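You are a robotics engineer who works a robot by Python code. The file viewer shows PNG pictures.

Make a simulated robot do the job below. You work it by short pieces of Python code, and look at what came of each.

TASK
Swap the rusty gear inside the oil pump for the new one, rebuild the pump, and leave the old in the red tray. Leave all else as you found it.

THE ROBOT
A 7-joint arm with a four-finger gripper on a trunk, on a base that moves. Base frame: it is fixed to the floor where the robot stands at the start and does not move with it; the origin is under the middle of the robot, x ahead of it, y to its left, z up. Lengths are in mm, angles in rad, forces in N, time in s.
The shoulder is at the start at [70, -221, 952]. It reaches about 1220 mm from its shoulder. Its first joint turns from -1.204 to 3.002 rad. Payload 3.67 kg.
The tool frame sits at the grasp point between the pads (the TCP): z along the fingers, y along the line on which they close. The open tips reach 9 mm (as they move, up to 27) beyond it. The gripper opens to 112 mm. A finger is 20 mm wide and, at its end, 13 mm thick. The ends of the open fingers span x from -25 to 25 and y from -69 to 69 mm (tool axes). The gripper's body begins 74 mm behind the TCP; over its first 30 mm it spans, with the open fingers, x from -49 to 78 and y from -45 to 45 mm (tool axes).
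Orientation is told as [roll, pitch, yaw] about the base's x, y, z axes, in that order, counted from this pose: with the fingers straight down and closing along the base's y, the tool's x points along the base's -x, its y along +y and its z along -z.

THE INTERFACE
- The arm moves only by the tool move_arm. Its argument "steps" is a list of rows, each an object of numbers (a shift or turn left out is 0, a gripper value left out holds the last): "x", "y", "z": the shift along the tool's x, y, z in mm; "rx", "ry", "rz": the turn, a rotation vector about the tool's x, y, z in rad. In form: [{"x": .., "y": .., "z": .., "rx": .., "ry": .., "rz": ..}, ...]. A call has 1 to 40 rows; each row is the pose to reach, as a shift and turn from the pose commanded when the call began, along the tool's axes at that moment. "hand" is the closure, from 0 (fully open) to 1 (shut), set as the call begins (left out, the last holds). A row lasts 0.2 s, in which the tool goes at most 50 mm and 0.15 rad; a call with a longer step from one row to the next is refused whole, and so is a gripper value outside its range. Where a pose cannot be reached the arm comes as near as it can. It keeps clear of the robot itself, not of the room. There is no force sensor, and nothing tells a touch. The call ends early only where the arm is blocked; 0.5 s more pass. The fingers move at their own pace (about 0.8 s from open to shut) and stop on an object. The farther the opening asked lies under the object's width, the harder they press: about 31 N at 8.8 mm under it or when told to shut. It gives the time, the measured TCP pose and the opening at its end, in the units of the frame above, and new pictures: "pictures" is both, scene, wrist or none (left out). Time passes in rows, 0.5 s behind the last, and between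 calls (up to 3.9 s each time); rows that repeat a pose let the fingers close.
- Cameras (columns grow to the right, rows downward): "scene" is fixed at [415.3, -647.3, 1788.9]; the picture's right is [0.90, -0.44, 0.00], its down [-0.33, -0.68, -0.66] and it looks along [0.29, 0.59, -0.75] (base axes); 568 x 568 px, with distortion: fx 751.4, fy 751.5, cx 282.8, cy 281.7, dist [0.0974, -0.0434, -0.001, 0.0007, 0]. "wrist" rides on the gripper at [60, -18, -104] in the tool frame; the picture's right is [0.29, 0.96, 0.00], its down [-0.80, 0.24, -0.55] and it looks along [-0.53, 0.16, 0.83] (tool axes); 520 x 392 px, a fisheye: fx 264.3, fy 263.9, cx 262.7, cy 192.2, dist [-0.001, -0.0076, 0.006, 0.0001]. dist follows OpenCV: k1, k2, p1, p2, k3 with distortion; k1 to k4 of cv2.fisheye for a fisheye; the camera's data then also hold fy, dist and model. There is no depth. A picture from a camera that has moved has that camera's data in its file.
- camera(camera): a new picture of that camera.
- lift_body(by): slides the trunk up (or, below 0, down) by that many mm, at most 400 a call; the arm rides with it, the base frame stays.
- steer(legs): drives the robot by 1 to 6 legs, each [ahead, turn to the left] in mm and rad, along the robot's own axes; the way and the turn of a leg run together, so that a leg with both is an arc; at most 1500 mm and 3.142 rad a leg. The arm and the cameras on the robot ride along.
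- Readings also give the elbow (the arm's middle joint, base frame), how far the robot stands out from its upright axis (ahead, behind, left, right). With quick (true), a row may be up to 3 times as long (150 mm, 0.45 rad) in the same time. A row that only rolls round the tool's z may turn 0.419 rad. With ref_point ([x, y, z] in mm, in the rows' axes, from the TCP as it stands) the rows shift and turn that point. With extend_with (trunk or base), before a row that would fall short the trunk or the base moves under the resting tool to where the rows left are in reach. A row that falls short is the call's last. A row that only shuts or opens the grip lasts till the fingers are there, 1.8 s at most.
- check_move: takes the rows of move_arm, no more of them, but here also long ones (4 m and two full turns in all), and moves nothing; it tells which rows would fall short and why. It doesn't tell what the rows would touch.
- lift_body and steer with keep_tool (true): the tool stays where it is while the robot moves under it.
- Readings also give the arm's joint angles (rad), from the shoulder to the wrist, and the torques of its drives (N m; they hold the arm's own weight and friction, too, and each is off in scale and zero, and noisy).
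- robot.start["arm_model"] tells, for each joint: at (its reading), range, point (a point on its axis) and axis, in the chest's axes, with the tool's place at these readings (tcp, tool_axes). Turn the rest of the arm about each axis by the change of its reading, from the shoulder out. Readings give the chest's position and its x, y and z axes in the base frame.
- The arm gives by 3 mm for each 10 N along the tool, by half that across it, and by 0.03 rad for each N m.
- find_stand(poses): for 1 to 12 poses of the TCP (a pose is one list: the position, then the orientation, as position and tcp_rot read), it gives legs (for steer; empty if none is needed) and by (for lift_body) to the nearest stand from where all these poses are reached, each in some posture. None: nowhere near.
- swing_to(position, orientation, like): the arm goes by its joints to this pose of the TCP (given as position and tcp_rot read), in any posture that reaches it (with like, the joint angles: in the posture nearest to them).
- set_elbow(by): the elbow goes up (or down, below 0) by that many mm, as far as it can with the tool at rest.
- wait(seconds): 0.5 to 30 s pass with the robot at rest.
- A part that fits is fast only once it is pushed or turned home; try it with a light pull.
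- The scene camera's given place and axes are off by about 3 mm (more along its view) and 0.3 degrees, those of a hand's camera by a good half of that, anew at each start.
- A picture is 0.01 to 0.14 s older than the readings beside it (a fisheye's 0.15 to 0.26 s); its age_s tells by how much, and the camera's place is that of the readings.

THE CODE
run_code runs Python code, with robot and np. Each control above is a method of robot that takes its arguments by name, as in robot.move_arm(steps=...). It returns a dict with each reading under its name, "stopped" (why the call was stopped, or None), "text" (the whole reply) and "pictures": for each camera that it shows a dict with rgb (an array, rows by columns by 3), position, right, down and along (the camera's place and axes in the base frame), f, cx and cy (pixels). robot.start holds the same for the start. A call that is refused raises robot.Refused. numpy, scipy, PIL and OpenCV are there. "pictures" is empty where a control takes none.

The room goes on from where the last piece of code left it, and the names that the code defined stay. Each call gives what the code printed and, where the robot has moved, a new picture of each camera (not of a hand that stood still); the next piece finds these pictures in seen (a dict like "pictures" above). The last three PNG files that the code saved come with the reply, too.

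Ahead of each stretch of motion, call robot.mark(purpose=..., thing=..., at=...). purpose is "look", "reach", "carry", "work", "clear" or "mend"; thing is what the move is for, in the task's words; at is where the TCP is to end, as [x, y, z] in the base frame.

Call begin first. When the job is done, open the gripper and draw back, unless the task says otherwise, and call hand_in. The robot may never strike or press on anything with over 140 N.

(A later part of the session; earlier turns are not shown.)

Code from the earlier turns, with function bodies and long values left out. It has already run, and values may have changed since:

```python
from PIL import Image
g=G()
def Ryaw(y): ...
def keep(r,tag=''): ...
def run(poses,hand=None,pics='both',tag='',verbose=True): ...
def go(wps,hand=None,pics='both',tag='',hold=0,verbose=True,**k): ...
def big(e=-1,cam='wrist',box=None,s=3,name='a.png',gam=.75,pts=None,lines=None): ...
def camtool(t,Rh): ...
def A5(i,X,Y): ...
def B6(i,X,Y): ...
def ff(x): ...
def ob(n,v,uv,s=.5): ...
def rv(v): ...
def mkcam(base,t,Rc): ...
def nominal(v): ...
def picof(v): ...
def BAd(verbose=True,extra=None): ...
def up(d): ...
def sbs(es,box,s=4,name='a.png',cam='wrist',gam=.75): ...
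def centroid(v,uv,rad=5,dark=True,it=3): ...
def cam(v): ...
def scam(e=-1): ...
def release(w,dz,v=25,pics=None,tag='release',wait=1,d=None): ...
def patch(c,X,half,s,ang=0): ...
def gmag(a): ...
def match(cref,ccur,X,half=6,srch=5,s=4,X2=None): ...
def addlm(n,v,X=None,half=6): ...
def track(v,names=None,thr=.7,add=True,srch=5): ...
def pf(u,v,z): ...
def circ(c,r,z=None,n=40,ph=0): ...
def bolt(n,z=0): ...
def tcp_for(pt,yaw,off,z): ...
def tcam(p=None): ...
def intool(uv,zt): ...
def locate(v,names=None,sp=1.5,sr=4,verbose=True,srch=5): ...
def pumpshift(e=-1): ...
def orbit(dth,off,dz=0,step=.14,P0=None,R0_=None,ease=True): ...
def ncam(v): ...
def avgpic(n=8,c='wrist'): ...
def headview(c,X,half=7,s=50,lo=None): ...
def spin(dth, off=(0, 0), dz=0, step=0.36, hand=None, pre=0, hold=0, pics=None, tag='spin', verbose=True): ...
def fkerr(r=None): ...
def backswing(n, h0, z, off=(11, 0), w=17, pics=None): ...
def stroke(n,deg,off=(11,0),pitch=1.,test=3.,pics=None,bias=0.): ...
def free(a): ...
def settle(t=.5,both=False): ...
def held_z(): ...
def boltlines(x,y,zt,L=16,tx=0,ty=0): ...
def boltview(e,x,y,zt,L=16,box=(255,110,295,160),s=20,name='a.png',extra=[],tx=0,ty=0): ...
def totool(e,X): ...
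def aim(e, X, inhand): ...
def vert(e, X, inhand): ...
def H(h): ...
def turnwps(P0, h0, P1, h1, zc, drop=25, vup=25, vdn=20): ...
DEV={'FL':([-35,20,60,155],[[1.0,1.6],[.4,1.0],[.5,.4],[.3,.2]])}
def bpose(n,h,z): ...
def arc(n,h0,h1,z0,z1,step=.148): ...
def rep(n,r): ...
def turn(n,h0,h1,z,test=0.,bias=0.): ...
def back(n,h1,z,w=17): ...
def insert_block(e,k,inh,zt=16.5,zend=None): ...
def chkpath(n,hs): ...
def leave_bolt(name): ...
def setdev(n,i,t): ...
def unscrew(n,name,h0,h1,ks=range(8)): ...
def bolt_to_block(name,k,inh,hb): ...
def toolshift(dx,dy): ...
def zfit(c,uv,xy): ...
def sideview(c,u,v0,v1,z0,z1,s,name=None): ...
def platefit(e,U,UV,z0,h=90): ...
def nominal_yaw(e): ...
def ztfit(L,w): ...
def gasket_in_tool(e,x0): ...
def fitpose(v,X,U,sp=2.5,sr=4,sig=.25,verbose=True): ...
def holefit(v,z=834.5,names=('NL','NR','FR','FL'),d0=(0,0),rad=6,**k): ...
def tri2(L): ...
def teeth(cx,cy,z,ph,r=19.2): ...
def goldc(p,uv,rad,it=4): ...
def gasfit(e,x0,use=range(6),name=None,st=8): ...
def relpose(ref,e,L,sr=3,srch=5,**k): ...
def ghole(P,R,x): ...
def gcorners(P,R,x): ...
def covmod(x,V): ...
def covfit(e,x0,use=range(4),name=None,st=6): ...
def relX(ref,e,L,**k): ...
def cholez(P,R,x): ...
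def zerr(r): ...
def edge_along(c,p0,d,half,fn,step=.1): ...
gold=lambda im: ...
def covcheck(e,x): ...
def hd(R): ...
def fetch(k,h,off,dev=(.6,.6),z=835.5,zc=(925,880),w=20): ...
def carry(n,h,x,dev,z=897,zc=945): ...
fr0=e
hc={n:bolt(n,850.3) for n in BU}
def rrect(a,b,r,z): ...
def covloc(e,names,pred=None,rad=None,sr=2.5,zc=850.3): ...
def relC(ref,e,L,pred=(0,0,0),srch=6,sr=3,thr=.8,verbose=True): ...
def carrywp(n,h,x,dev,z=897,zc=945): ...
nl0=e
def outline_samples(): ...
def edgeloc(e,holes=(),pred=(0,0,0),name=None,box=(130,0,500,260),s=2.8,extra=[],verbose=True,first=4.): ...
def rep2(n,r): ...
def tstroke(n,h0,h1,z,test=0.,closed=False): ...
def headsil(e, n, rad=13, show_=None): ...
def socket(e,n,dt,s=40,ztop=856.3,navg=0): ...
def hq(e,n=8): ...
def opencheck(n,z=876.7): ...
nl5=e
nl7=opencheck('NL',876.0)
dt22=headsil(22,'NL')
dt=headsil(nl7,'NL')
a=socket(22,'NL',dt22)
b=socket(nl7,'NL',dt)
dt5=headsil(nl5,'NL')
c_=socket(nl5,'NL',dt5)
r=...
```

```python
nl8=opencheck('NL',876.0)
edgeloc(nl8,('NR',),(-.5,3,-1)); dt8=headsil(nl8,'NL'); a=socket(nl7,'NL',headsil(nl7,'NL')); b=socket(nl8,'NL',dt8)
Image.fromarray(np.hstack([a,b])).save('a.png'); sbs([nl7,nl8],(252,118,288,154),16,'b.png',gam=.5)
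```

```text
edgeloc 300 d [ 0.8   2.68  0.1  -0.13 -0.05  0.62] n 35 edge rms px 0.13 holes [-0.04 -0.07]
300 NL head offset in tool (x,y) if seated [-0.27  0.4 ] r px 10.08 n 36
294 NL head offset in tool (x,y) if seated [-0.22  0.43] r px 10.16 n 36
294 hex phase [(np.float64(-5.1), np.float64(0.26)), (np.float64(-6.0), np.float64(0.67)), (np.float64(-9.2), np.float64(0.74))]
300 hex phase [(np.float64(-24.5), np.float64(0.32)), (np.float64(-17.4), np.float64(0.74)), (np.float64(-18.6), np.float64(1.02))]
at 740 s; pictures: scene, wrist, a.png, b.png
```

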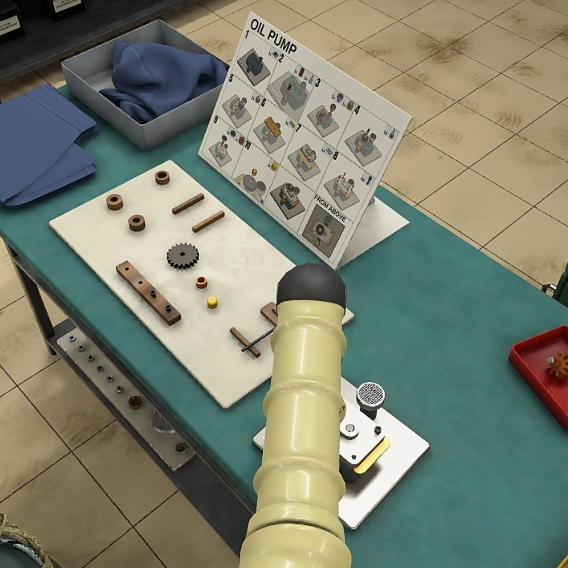

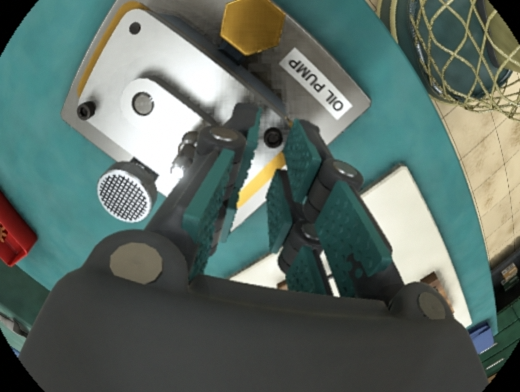

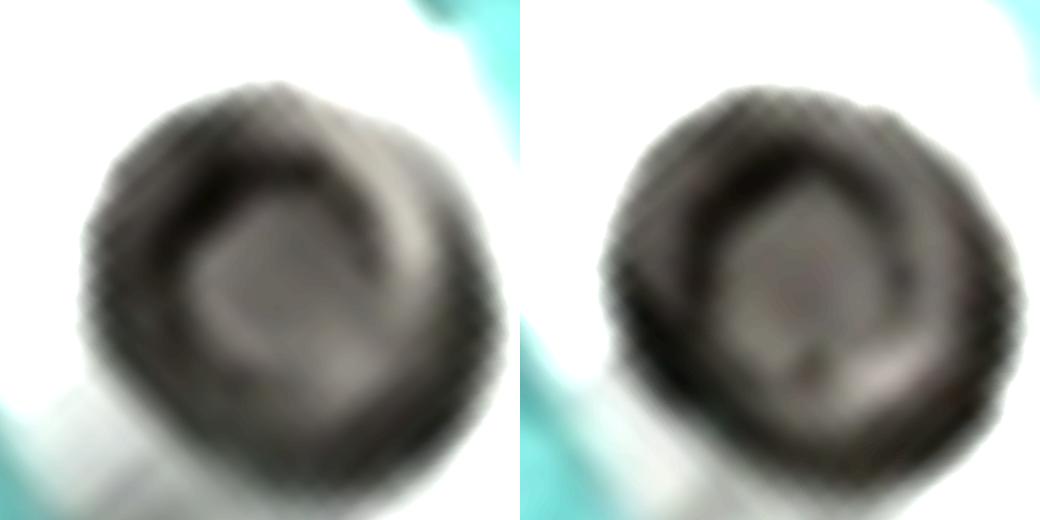

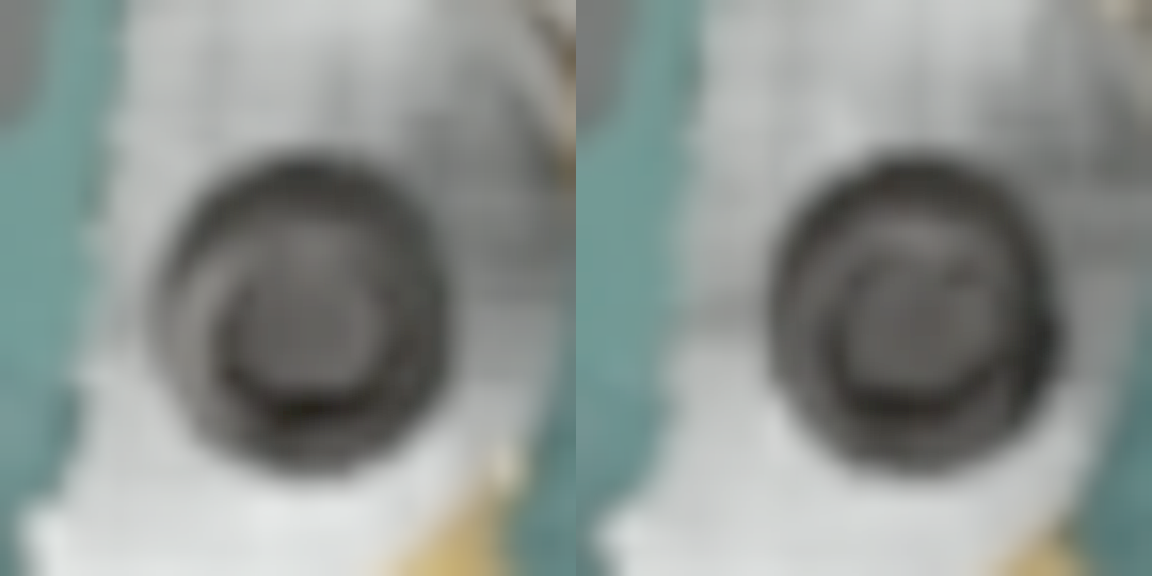

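```python
DEV['FR']=([-135,53],[[-.5,5.0],[-.3,3.5]])
Pb,Rb=bpose('FR',53,877.3)
robot.mark(purpose='reach',thing='bolt',at=Pb.tolist())
go(turnwps(g.P,g.head,Pb,53,(922,922),vup=25,vdn=16),pics=None,tag='at FR'); g.head=53; e=settle(); fr4=e
edgeloc(e,('NR',),(-.3,3.5,-.5)); t=totool(e,hc['FR']); print(t); headsil(e,'FR')
boltview(e,t[0],t[1],t[2]-10,L=4,box=(250,110,295,160),s=14)
```

```text
[301] at FR t 743.2 P [ 769.7 -220.   877.1] err [ 0.87 -1.12 -0.2 ] rerr(mrad) [ 2.49  1.34 -1.2 ] w 16.6 stop None 
   q [2.058, 0.766, 1.178, 1.702, -1.23, -1.489, -0.428] tau [46.4, -10.3, 17.53, -6.25, -0.03, 0.15, 0.06] chest z 952.6
edgeloc 302 d [-0.33  2.87 -0.16  0.6   0.19  1.69] n 22 edge rms px 0.3 holes [0.04 0.  ]
[10.11 -0.04 26.87]
302 FR head offset in tool (x,y) if seated [-2.14  0.78] r px 10.5 n 35
at 744 s; pictures: scene, wrist, a.png
```

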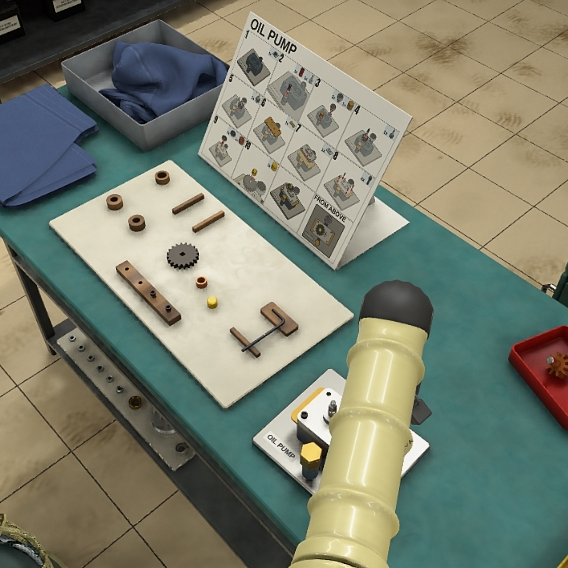

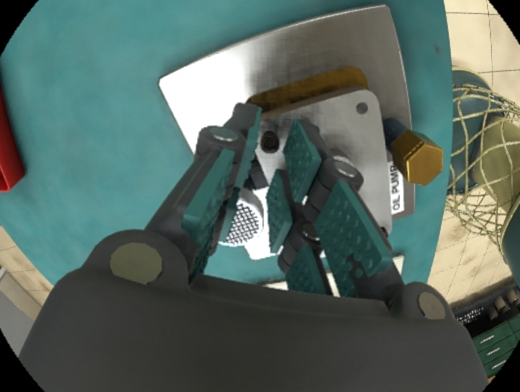

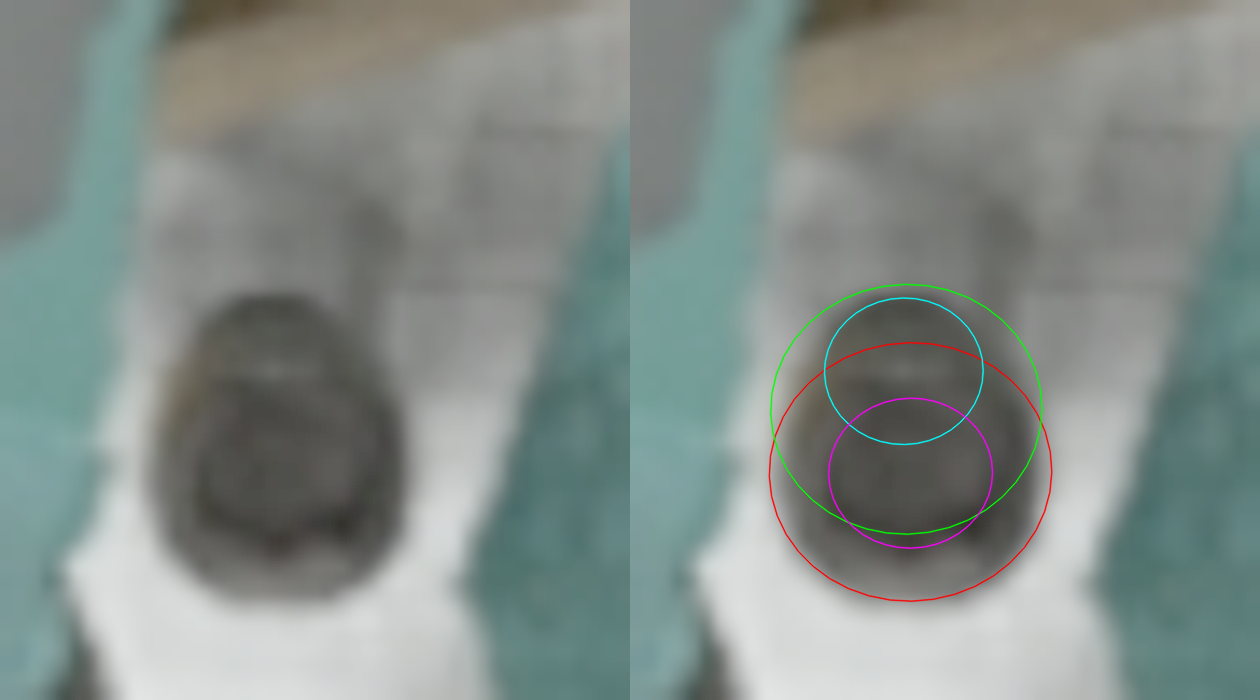

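```python
DEV['FR']=([-135,53],[[-.5,4.5],[-.3,3.1]])
robot.mark(purpose='work',thing='bolt',at=bpose('FR',-135,875)[0].tolist())
run([bpose('FR',53,877.3)]*2+[bpose('FR',53,876.3)],1,None,'grip FR',verbose=False)
tstroke('FR',53,-135,876.3,test=4.0,closed=True); e=settle(); fr5=e; rep2('FR',g.log[e]['r'])
edgeloc(e,('FL',),(-.5,4.5,-3),name='b.png',box=(60,0,480,280),s=2.4); t=totool(e,hc['FR']); print(t)
```

```text
304 FR turn -188 err [ 0.1  2.  -3.8] rerr [1.7 3.6 3. ] w 9.4 tau [49.72, -10.68, 14.63, -13.98, -1.29, -0.79, 0.32] None
305 FR turn -188 err [ 0.1  2.  -3.7] rerr [1.7 3.6 3. ] w 9.4 tau [49.32, -10.32, 14.29, -13.4, -1.3, -0.61, 0.11] None
edgeloc 305 d [-0.26  4.36 -2.93  1.24  0.53 -0.02] n 26 edge rms px 0.35 holes [ 2.31 -0.18]
[10.89 -0.44 26.53]
at 750 s; pictures: scene, wrist, b.png
```

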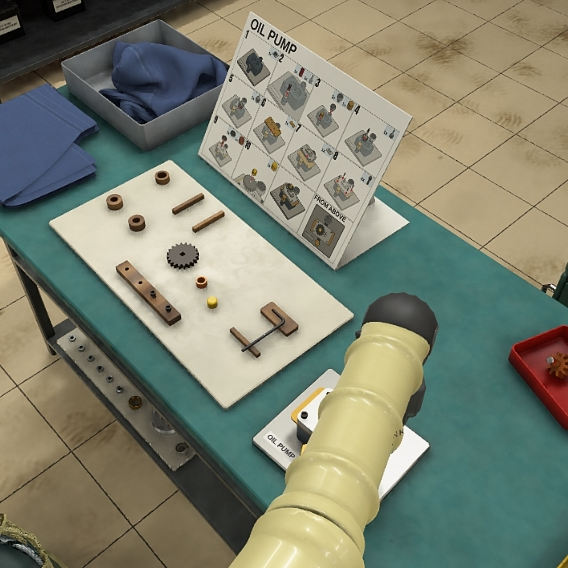

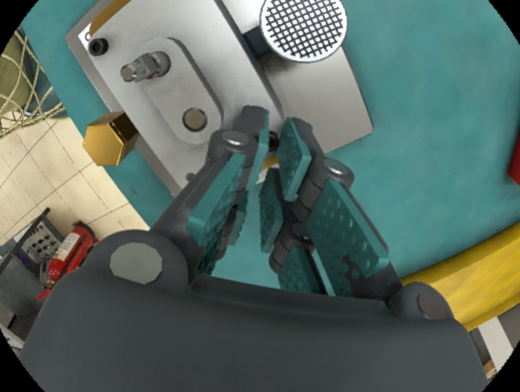

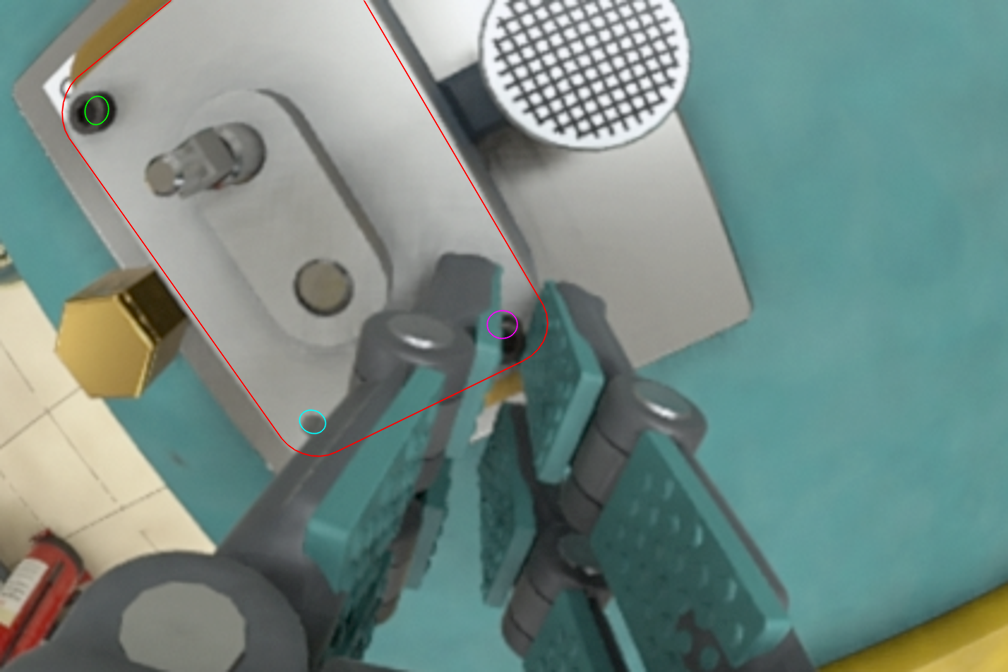

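```python
DEV['FR']=([-135,53],[[-.4,3.3],[-.3,3.1]])
for z in (876.3,876.2,876.0,875.8,875.6,875.5,875.4):
    back('FR',53,z); tstroke('FR',53,-135,z)
back('FR',53,875.3); e=settle(); fr6=e; hq(e,6)
edgeloc(e,('NR',),(-.3,3.1,0)); dt=headsil(e,'FR'); s0=socket(e,'FR',dt); Image.fromarray(s0).save('a.png')
```

```text
307 FR turn -376 err [1.2 1.1 0.3] rerr [ 1.7  1.4 -1. ] w 10.0 tau [44.88, -12.06, 15.2, -11.28, -0.23, 0.41, -0.01] None
309 FR turn -564 err [0.3 0.1 1.1] rerr [0.3 3.1 0. ] w 10.2 tau [47.31, -12.32, 15.26, -10.73, -0.37, 0.33, 0.06] None
311 FR turn -752 err [-0.5  0.2  0.7] rerr [ 3.1  1.9 -2. ] w 8.9 tau [46.07, -12.29, 13.88, -10.91, -0.46, 0.36, 0.15] None
313 FR turn -940 err [ 0.3 -0.   0. ] rerr [3.1 1.9 1. ] w 8.8 tau [43.9, -12.09, 13.6, -10.18, -0.46, -0.13, 0.04] None
315 FR turn -1128 err [0.8 1.2 0.6] rerr [ 3.1 -0.3 -2. ] w 8.7 tau [47.8, -11.4, 13.92, -11.89, -1.05, -0.58, 0.29] None
317 FR turn -1316 err [0.2 0.1 0.9] rerr [ 2.3 -2.2 -3. ] w 8.8 tau [44.87, -12.62, 13.37, -8.56, -0.05, -0.32, 0.01] None
319 FR turn -1504 err [0.5 0.1 1.1] rerr [ 2.7 -1.2  2. ] w 9.3 tau [45.24, -12.23, 14.33, -10.59, -0.32, -0.07, 0.21] None
edgeloc 321 d [-0.72  3.98 -0.68  0.23 -0.17  0.55] n 22 edge rms px 0.45 holes [ 0.06 -0.04]
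321 FR head offset in tool (x,y) if seated [-0.51  0.52] r px 10.25 n 35
321 hex phase [(np.float64(27.0), np.float64(0.67)), (np.float64(19.9), np.float64(1.0)), (np.float64(15.4), np.float64(1.18))]
at 837 s; pictures: scene, wrist, a.png
```

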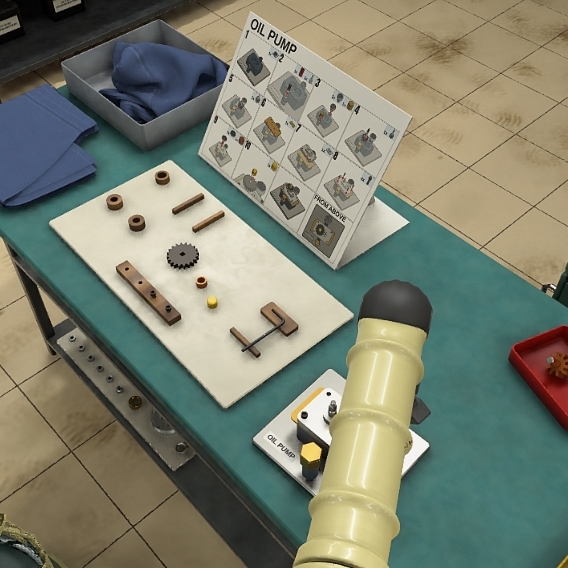

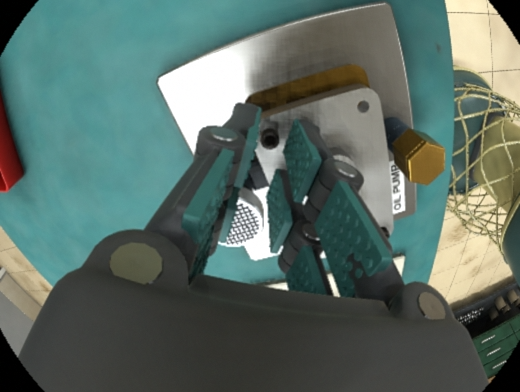

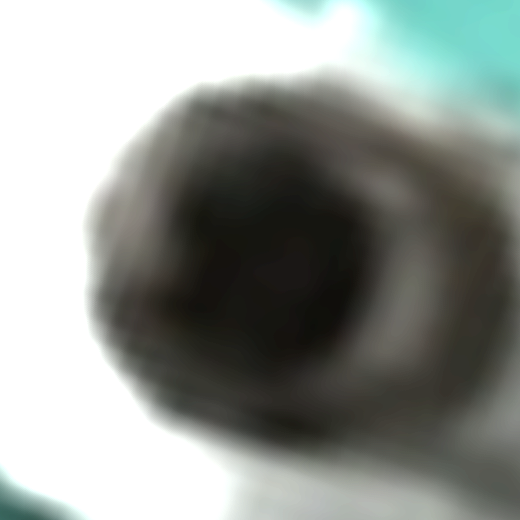

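```python
tstroke('FR',53,-97,875.2); fr7=opencheck('FR',875.8)
edgeloc(fr7,(),(-.4,3.3,0),name='c.png',box=(60,0,480,280),s=2.4); dt=headsil(fr7,'FR'); s1=socket(fr7,'FR',dt)
Image.fromarray(np.hstack([s0,s1])).save('a.png'); sbs([fr6,fr7],(252,118,288,154),16,'b.png',gam=.45)
```

```text
322 FR turn -1654 err [ 0.2 -0.3  2.3] rerr [0.7 1.2 0.8] w 10.0 tau [44.47, -13.51, 15.66, -6.95, 0.13, 0.01, 0.25] None
edgeloc 324 d [ 0.07  3.21 -0.18  0.21  0.04  1.38] n 21 edge rms px 0.25 holes []
324 FR head offset in tool (x,y) if seated [ 0.52 -0.33] r px 10.31 n 36
324 hex phase [(np.float64(14.0), np.float64(0.93)), (np.float64(17.4), np.float64(0.62)), (np.float64(21.9), np.float64(0.32))]
at 843 s; pictures: scene, wrist, c.png, a.png, b.png
```

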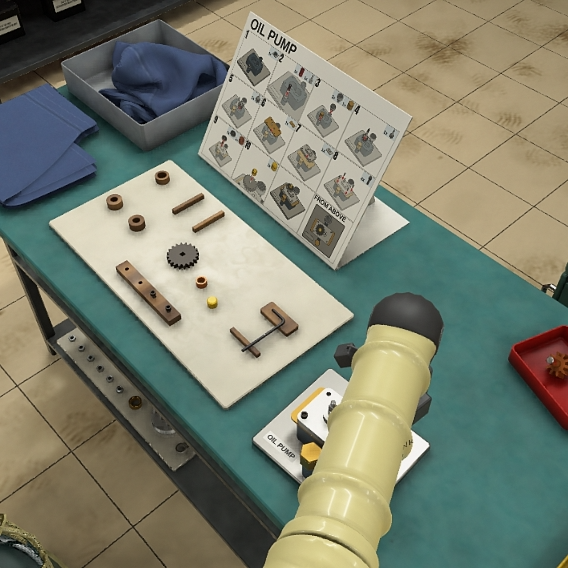

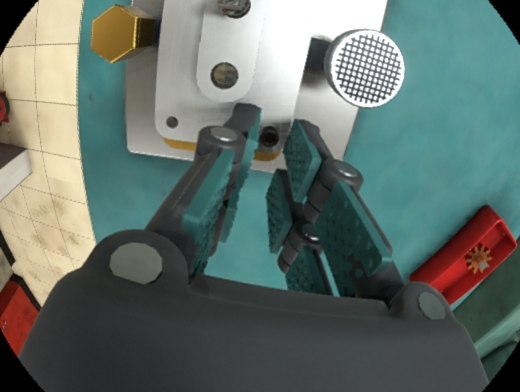

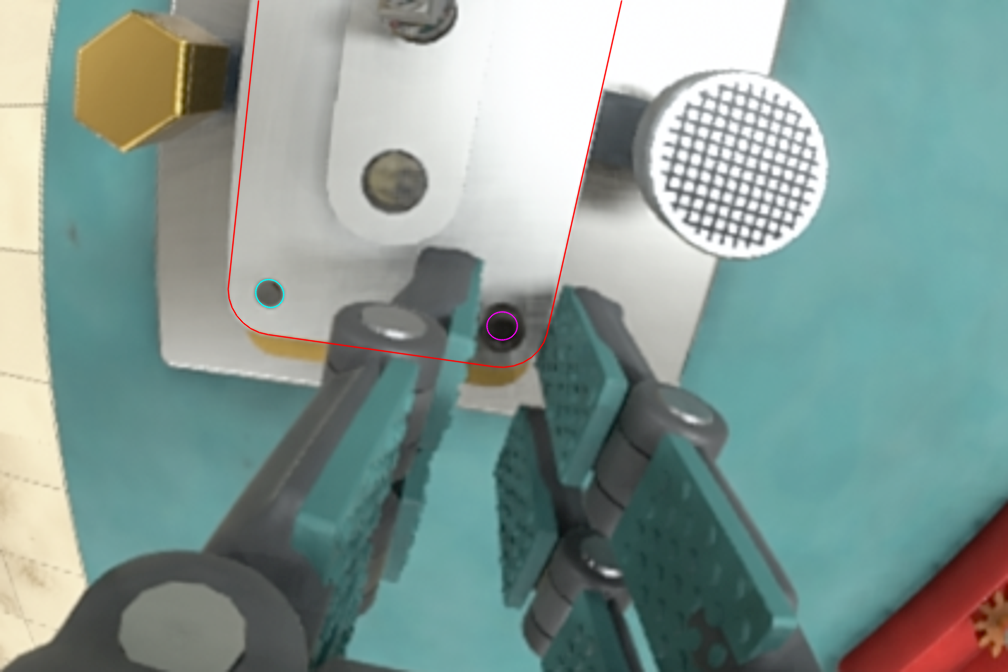

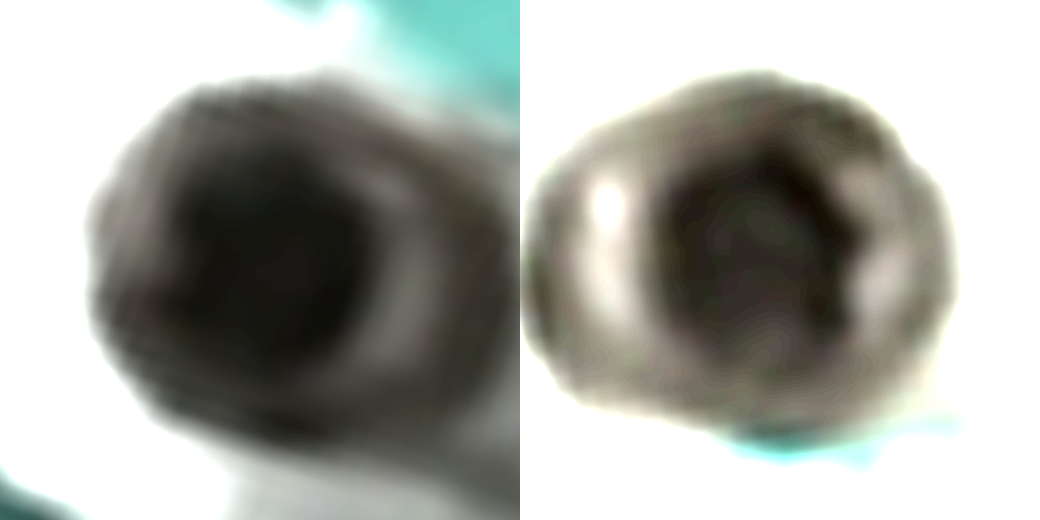

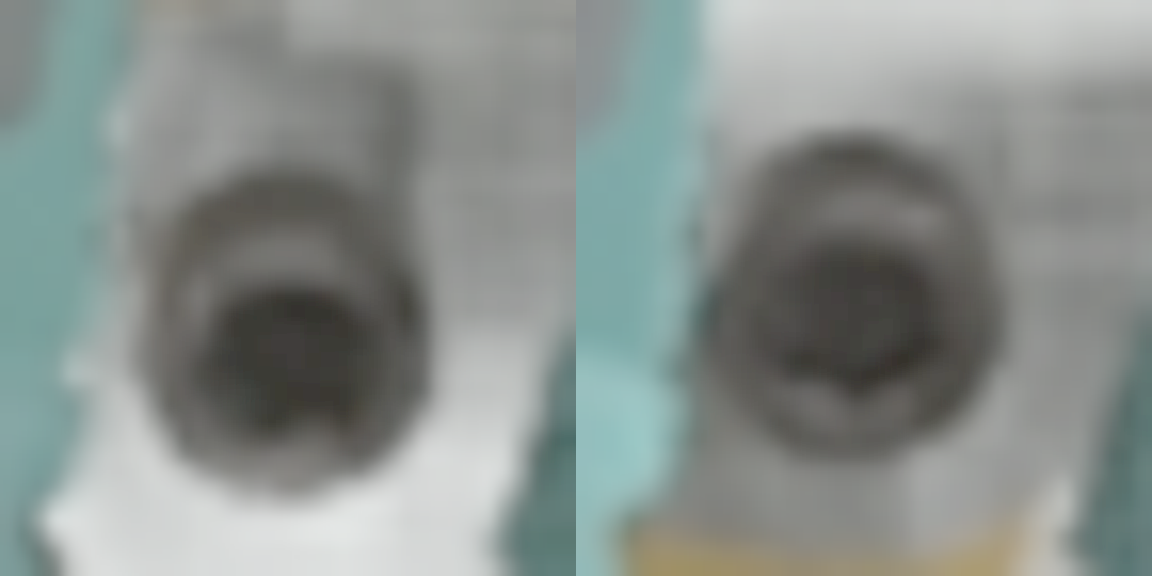

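```python
e=fetch(2,20,10.8,z=834); b2=e
boltview(e,10.8,-.2,17.5,L=4,box=(250,110,300,165),s=12)
```

```text
[325] at bolt2 t 848.2 P [582.3 191.7 833.8] err [ 0.67  0.91 -0.2 ] rerr(mrad) [ 0.65 -0.76 -3.24] w 19.6 stop None 
   q [2.002, 0.175, 1.333, 1.838, -1.192, -1.319, 0.862] tau [47.76, 3.52, 16.79, -7.27, 0.18, -0.05, -0.04] chest z 953.3
at 849 s; pictures: scene, wrist, a.png
```

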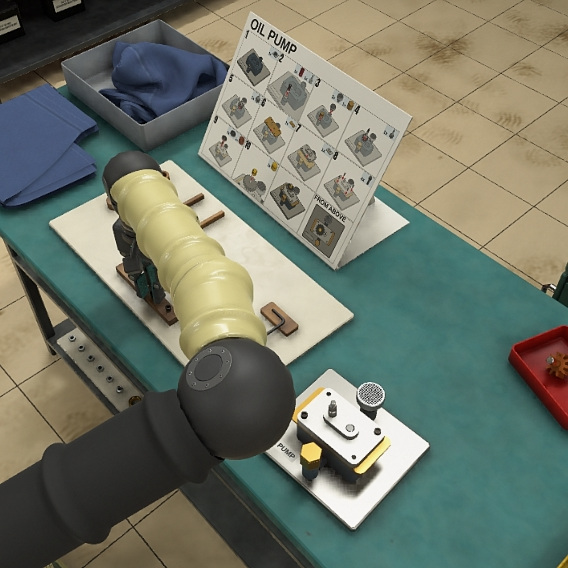

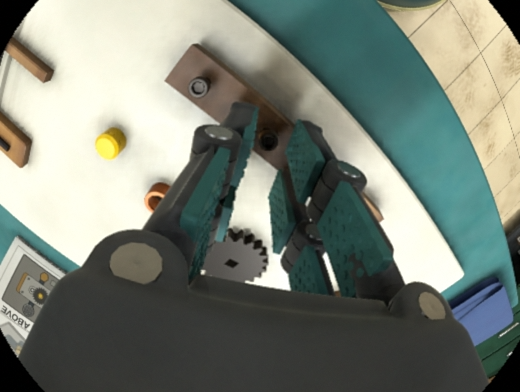

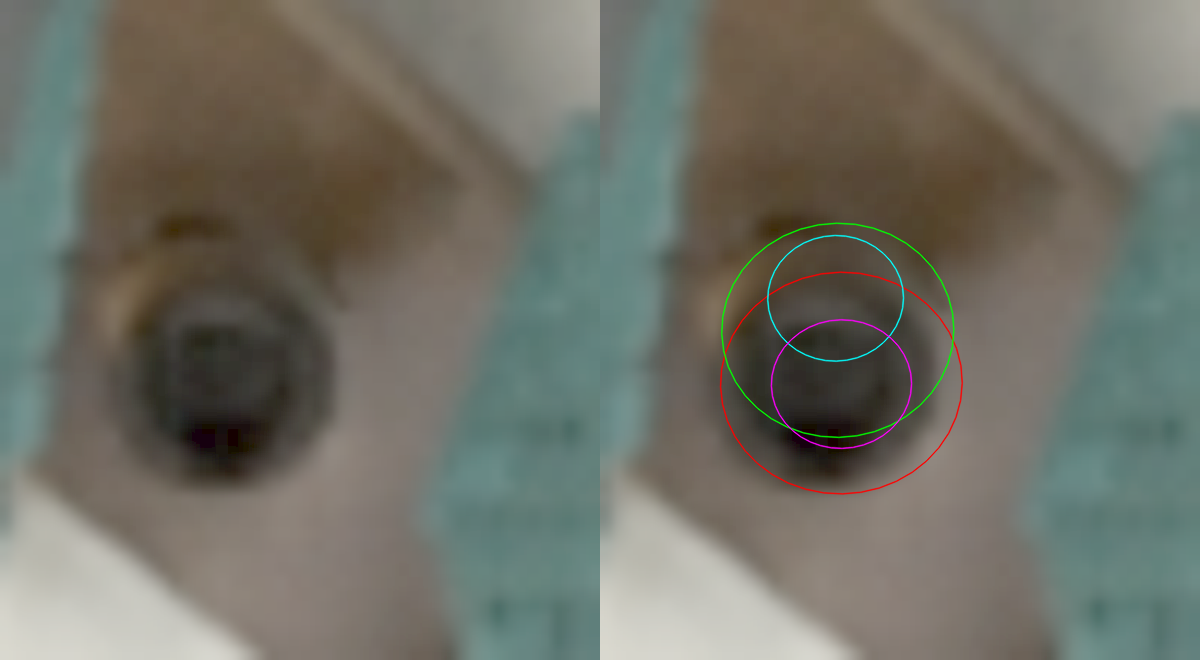

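```python
Pn=g.P+g.R@np.array([0,-.5,0]); run([(Pn,g.R)]*2,1,None,'grip bolt')
def carry2(n,h,x,dev,z=897,zc=945):
    Pb,Rb=tcp_for(bolt(n)[:2]-dev,H(h),(x,-.2),z)
    robot.mark(purpose='carry',thing='bolt',at=[float(Pb[0]),float(Pb[1]),877.])
    P0=g.P+[0,0,28]; h0=g.head; d=Pb-P0; d[2]=0
    wp=[(P0,None,12),(P0+d*.15+[0,0,(zc-P0[2])*.8],Ryaw(H(h0+(h-h0)*.15))),(np.r_[(P0+d*.55)[:2],zc],Ryaw(H(h0+(h-h0)*.55))),(np.r_[Pb[:2],zc],Rb),(Pb,Rb,18)]
    r=go(wp,pics=None,tag='over '+n,blend=8); g.head=h
    return settle(both=True)
e=carry2('FL',153,10.8,(-.2,3.0)); fl0=e; hq(e,4)
edgeloc(e,(),(-.2,3,0),name='b.png',box=(100,0,480,280),s=2.6); t=totool(e,hc['FL']); print(t)
boltview(e,10.8,-.2,17,L=19,box=(255,105,295,160),s=15,extra=[circ(t,3.3)])
```

```text
[327] grip bolt t 849.4 P [582.4 191.5 834. ] err [0.45 1.09 0.  ] rerr(mrad) [ 1.94 -2.29 -3.24] w 10.0 stop None 
   q [2.002, 0.175, 1.333, 1.838, -1.192, -1.319, 0.862] tau [46.89, 2.62, 16.5, -7.31, 0.03, 0.07, 0.13] chest z 953.3
[328] over FL t 854.9 P [ 724.5 -140.4  898.3] err [1.42 1.08 1.3 ] rerr(mrad) [-1.51  4.21 -4.52] w 10.0 stop None 
   q [1.812, 0.733, 1.587, 1.798, -1.354, -1.705, -1.941] tau [50.17, -4.7, 18.53, -4.22, 0.05, 0.03, 0.22] chest z 950.8
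edgeloc 329 d [-0.7   3.38  0.57 -0.36  0.22 -0.64] n 33 edge rms px 0.17 holes []
[11.4  -0.04 47.26]
at 855 s; pictures: scene, wrist, b.png, a.png
```

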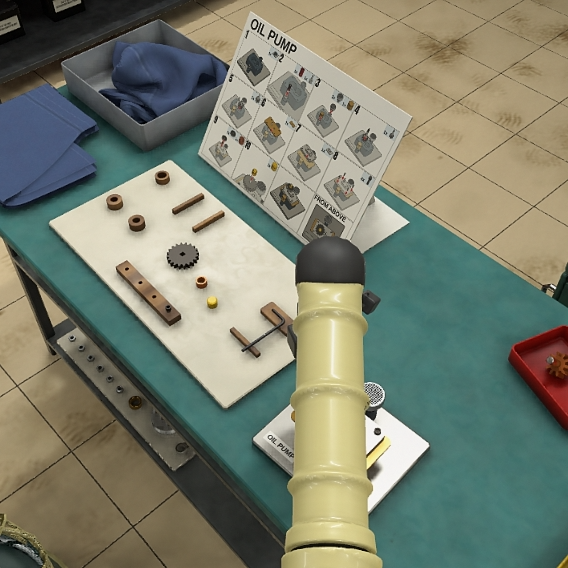

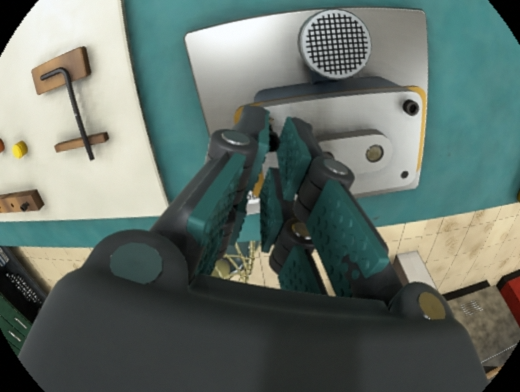

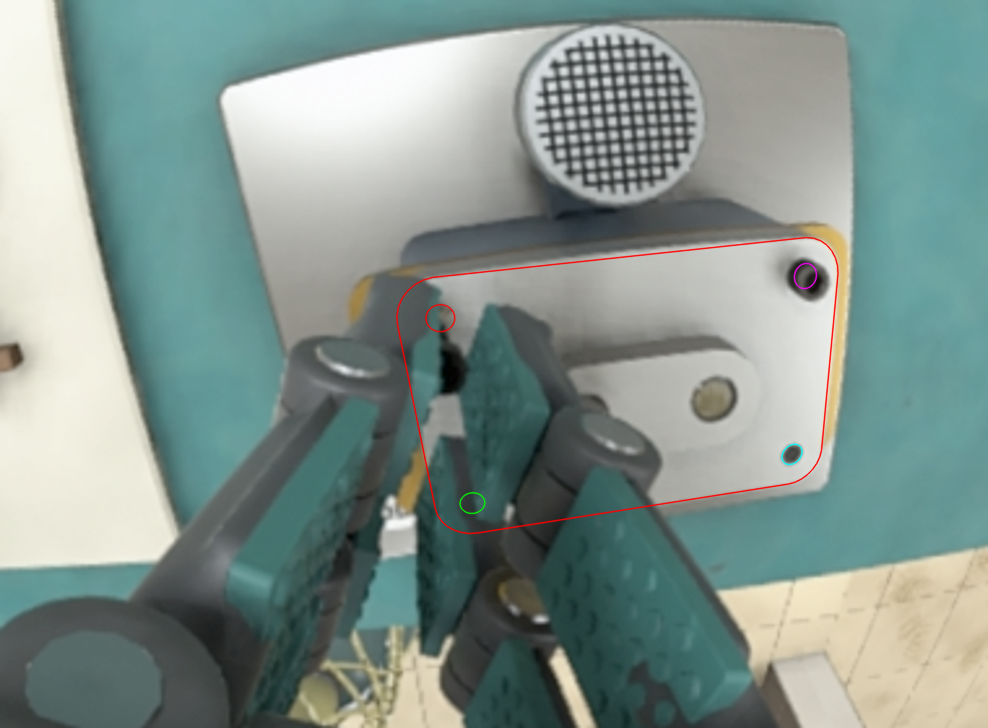

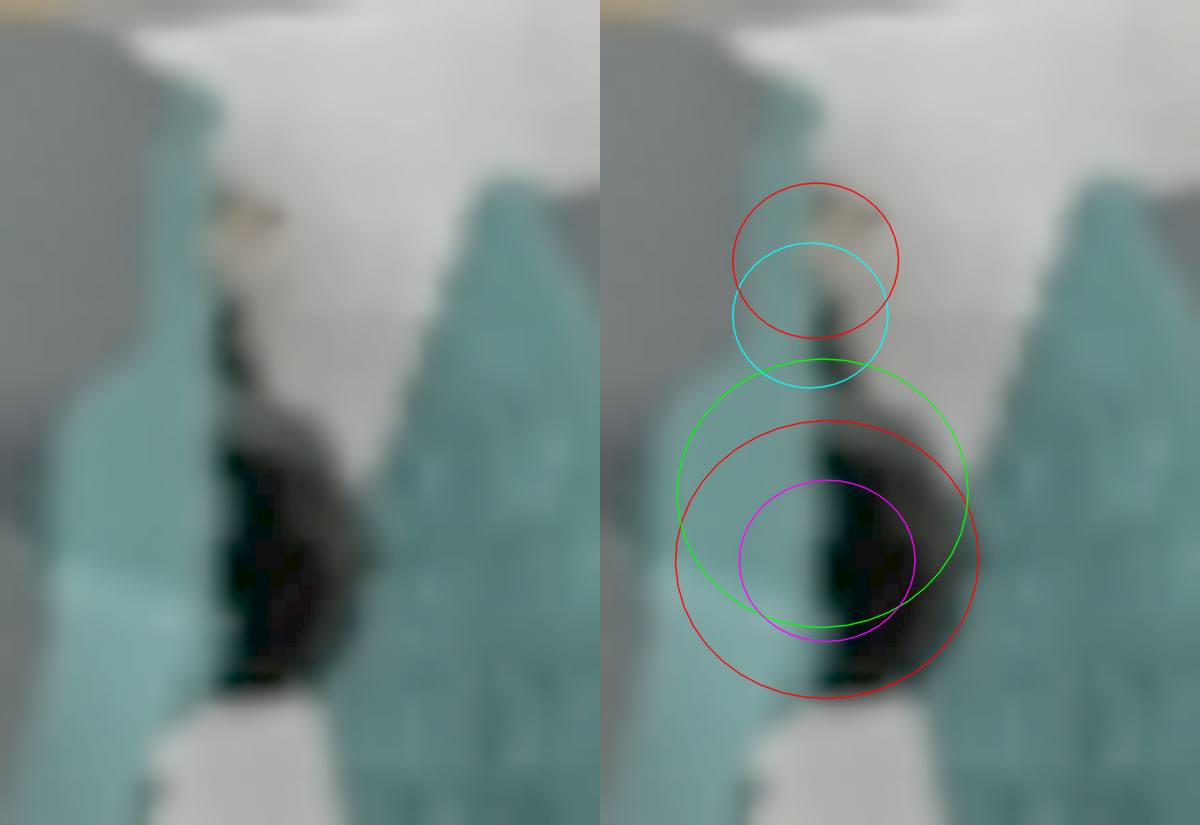

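```python
hq(fl0,10)
ims=[big(tcam(picof(e_)),None,(260,112,286,145),20,None,gam=.6,lines=[circ((10.8,-.2,42),3),circ((10.3,-1.6,42),3)]) for e_ in (fr0,nl0,fl0)]
Image.fromarray(np.hstack(ims)).save('a.png')
```

```text
at 855 s; pictures: a.png
```

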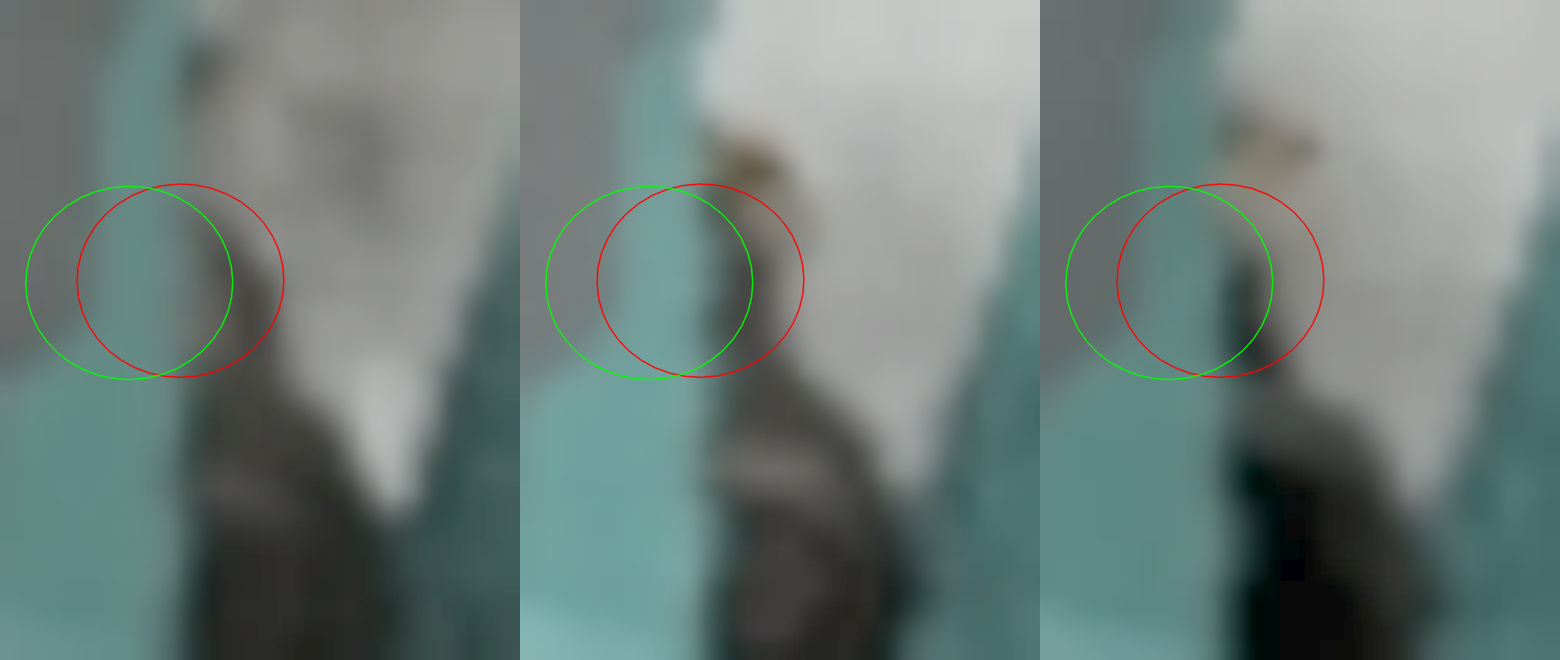

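```python
robot.mark(purpose='work',thing='bolt',at=[float(g.P[0]),float(g.P[1]),877.])
P0=g.P.copy(); Pn=g.P+g.R@np.array([1.2,1.3,0])
r=go([(np.r_[Pn[:2],894.5],None,2.5),(np.r_[Pn[:2],887],None,2.5)],pics=None,tag='bolt entering',acc=1.)
e=settle(); fl1=e
edgeloc(e,(),(-.5,3.3,0)); t=totool(e,hc['FL']); print(t)
boltview(e,10.8,-.2,17,L=19,box=(255,105,295,160),s=15,extra=[circ(t,3.3)])
```

```text
[330] bolt entering t 857.1 P [ 724.4 -141.1  887.9] err [0.28 1.81 0.9 ] rerr(mrad) [-3.5   4.44 -4.52] w 10.0 stop None 
   q [1.805, 0.737, 1.576, 1.801, -1.361, -1.693, -1.943] tau [48.91, -4.62, 18.24, -2.86, 0.09, 0.22, 0.11] chest z 950.8
edgeloc 331 d [-2.16  5.4  -0.59  0.14  0.22 -0.17] n 33 edge rms px 0.25 holes []
[11.87  0.56 36.1 ]
at 858 s; pictures: scene, wrist, a.png
```

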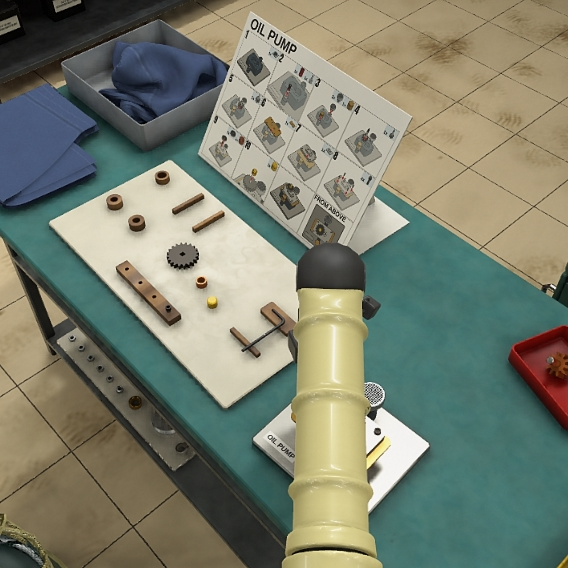

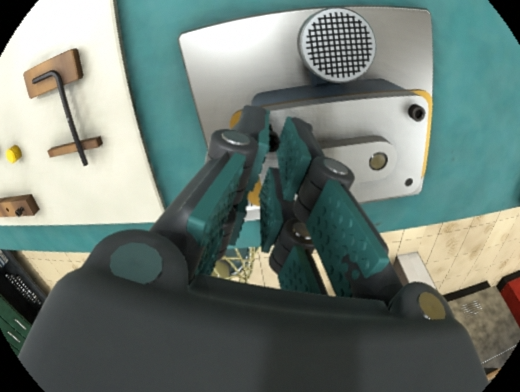

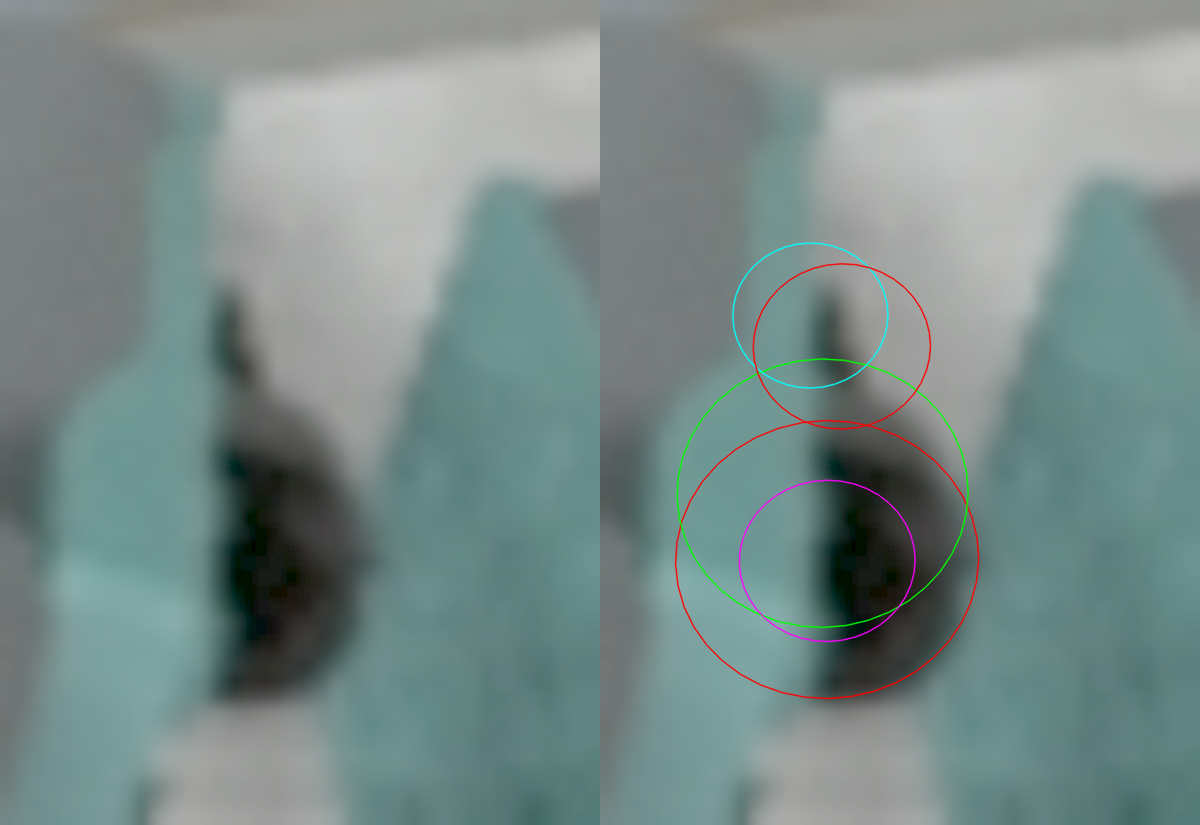

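```python
edgeloc(fl0,('NR',),(-.5,3.3,0),first=2.5); print(totool(fl0,hc['FL']))
edgeloc(fl1,('NR',),(-1,3.3,0),first=2.,name='b.png',box=(200,60,460,220),s=4); t=totool(fl1,hc['FL']); print(t)
```

```text
edgeloc 329 d [-0.68  3.48  0.69 -0.42  0.23 -0.54] n 33 edge rms px 0.16 holes [0.02 0.04]
[11.39  0.06 47.38]
edgeloc 331 d [-1.13  3.32  0.24 -0.23 -0.3  -0.65] n 30 edge rms px 0.26 holes [-0.02  0.31]
[10.58 -1.4  36.93]
at 858 s; pictures: b.png
```

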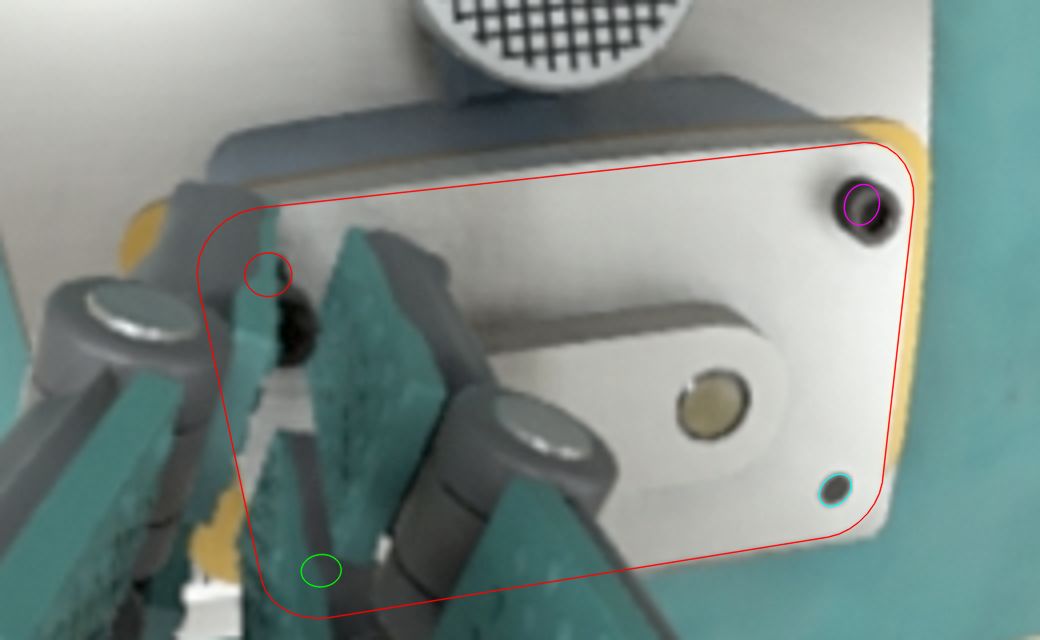

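```python
DEV['FL']=([-35,153],[[-.3,3.3],[-.8,3.3]])
Pb,Rb=bpose('FL',153,876.6); print((Pb-g.P)@g.R)
r=go([(np.r_[Pb[:2],883],None,2.5),(Pb,None,2.5)],pics=None,tag='bolt to thread',acc=1.)
if zerr(r)<3.5:
    tstroke('FL',153,-35,876.6,test=4.0,closed=True); e=settle(); fl2=e; rep2('FL',g.log[e]['r'])
    edgeloc(e,(),(-.3,3.3,-3),first=2.5,name='b.png',box=(60,0,480,280),s=2.4); t=totool(e,hc['FL']); print(t)
```

```text
[-0.57 -1.07 10.4 ]
[332] bolt to thread t 859.2 P [ 725.1 -141.5  877.1] err [1.42 0.28 0.5 ] rerr(mrad) [-3.5   4.44 -4.52] w 9.2 stop None 
   q [1.798, 0.737, 1.566, 1.808, -1.37, -1.679, -1.941] tau [47.14, -4.15, 18.78, -3.57, -0.2, 0.15, 0.07] chest z 950.8
333 FL turn -188 err [-0.3 -0.5 -4.6] rerr [ 2.4  1.4 -0.3] w 9.2 tau [59.41, -5.37, 24.92, -6.48, 0.02, -0.11, 0.05] None
334 FL turn -188 err [-0.4 -0.5 -4.5] rerr [ 3.9 -1.   1.7] w 9.2 tau [59.76, -5.18, 26.09, -7.08, -0.08, 0.0, 0.14] None
edgeloc 334 d [-0.89  4.11 -5.63  1.17 -0.15  1.04] n 41 edge rms px 0.2 holes []
[10.01 -0.76 24.16]
at 865 s; pictures: scene, wrist, b.png
```

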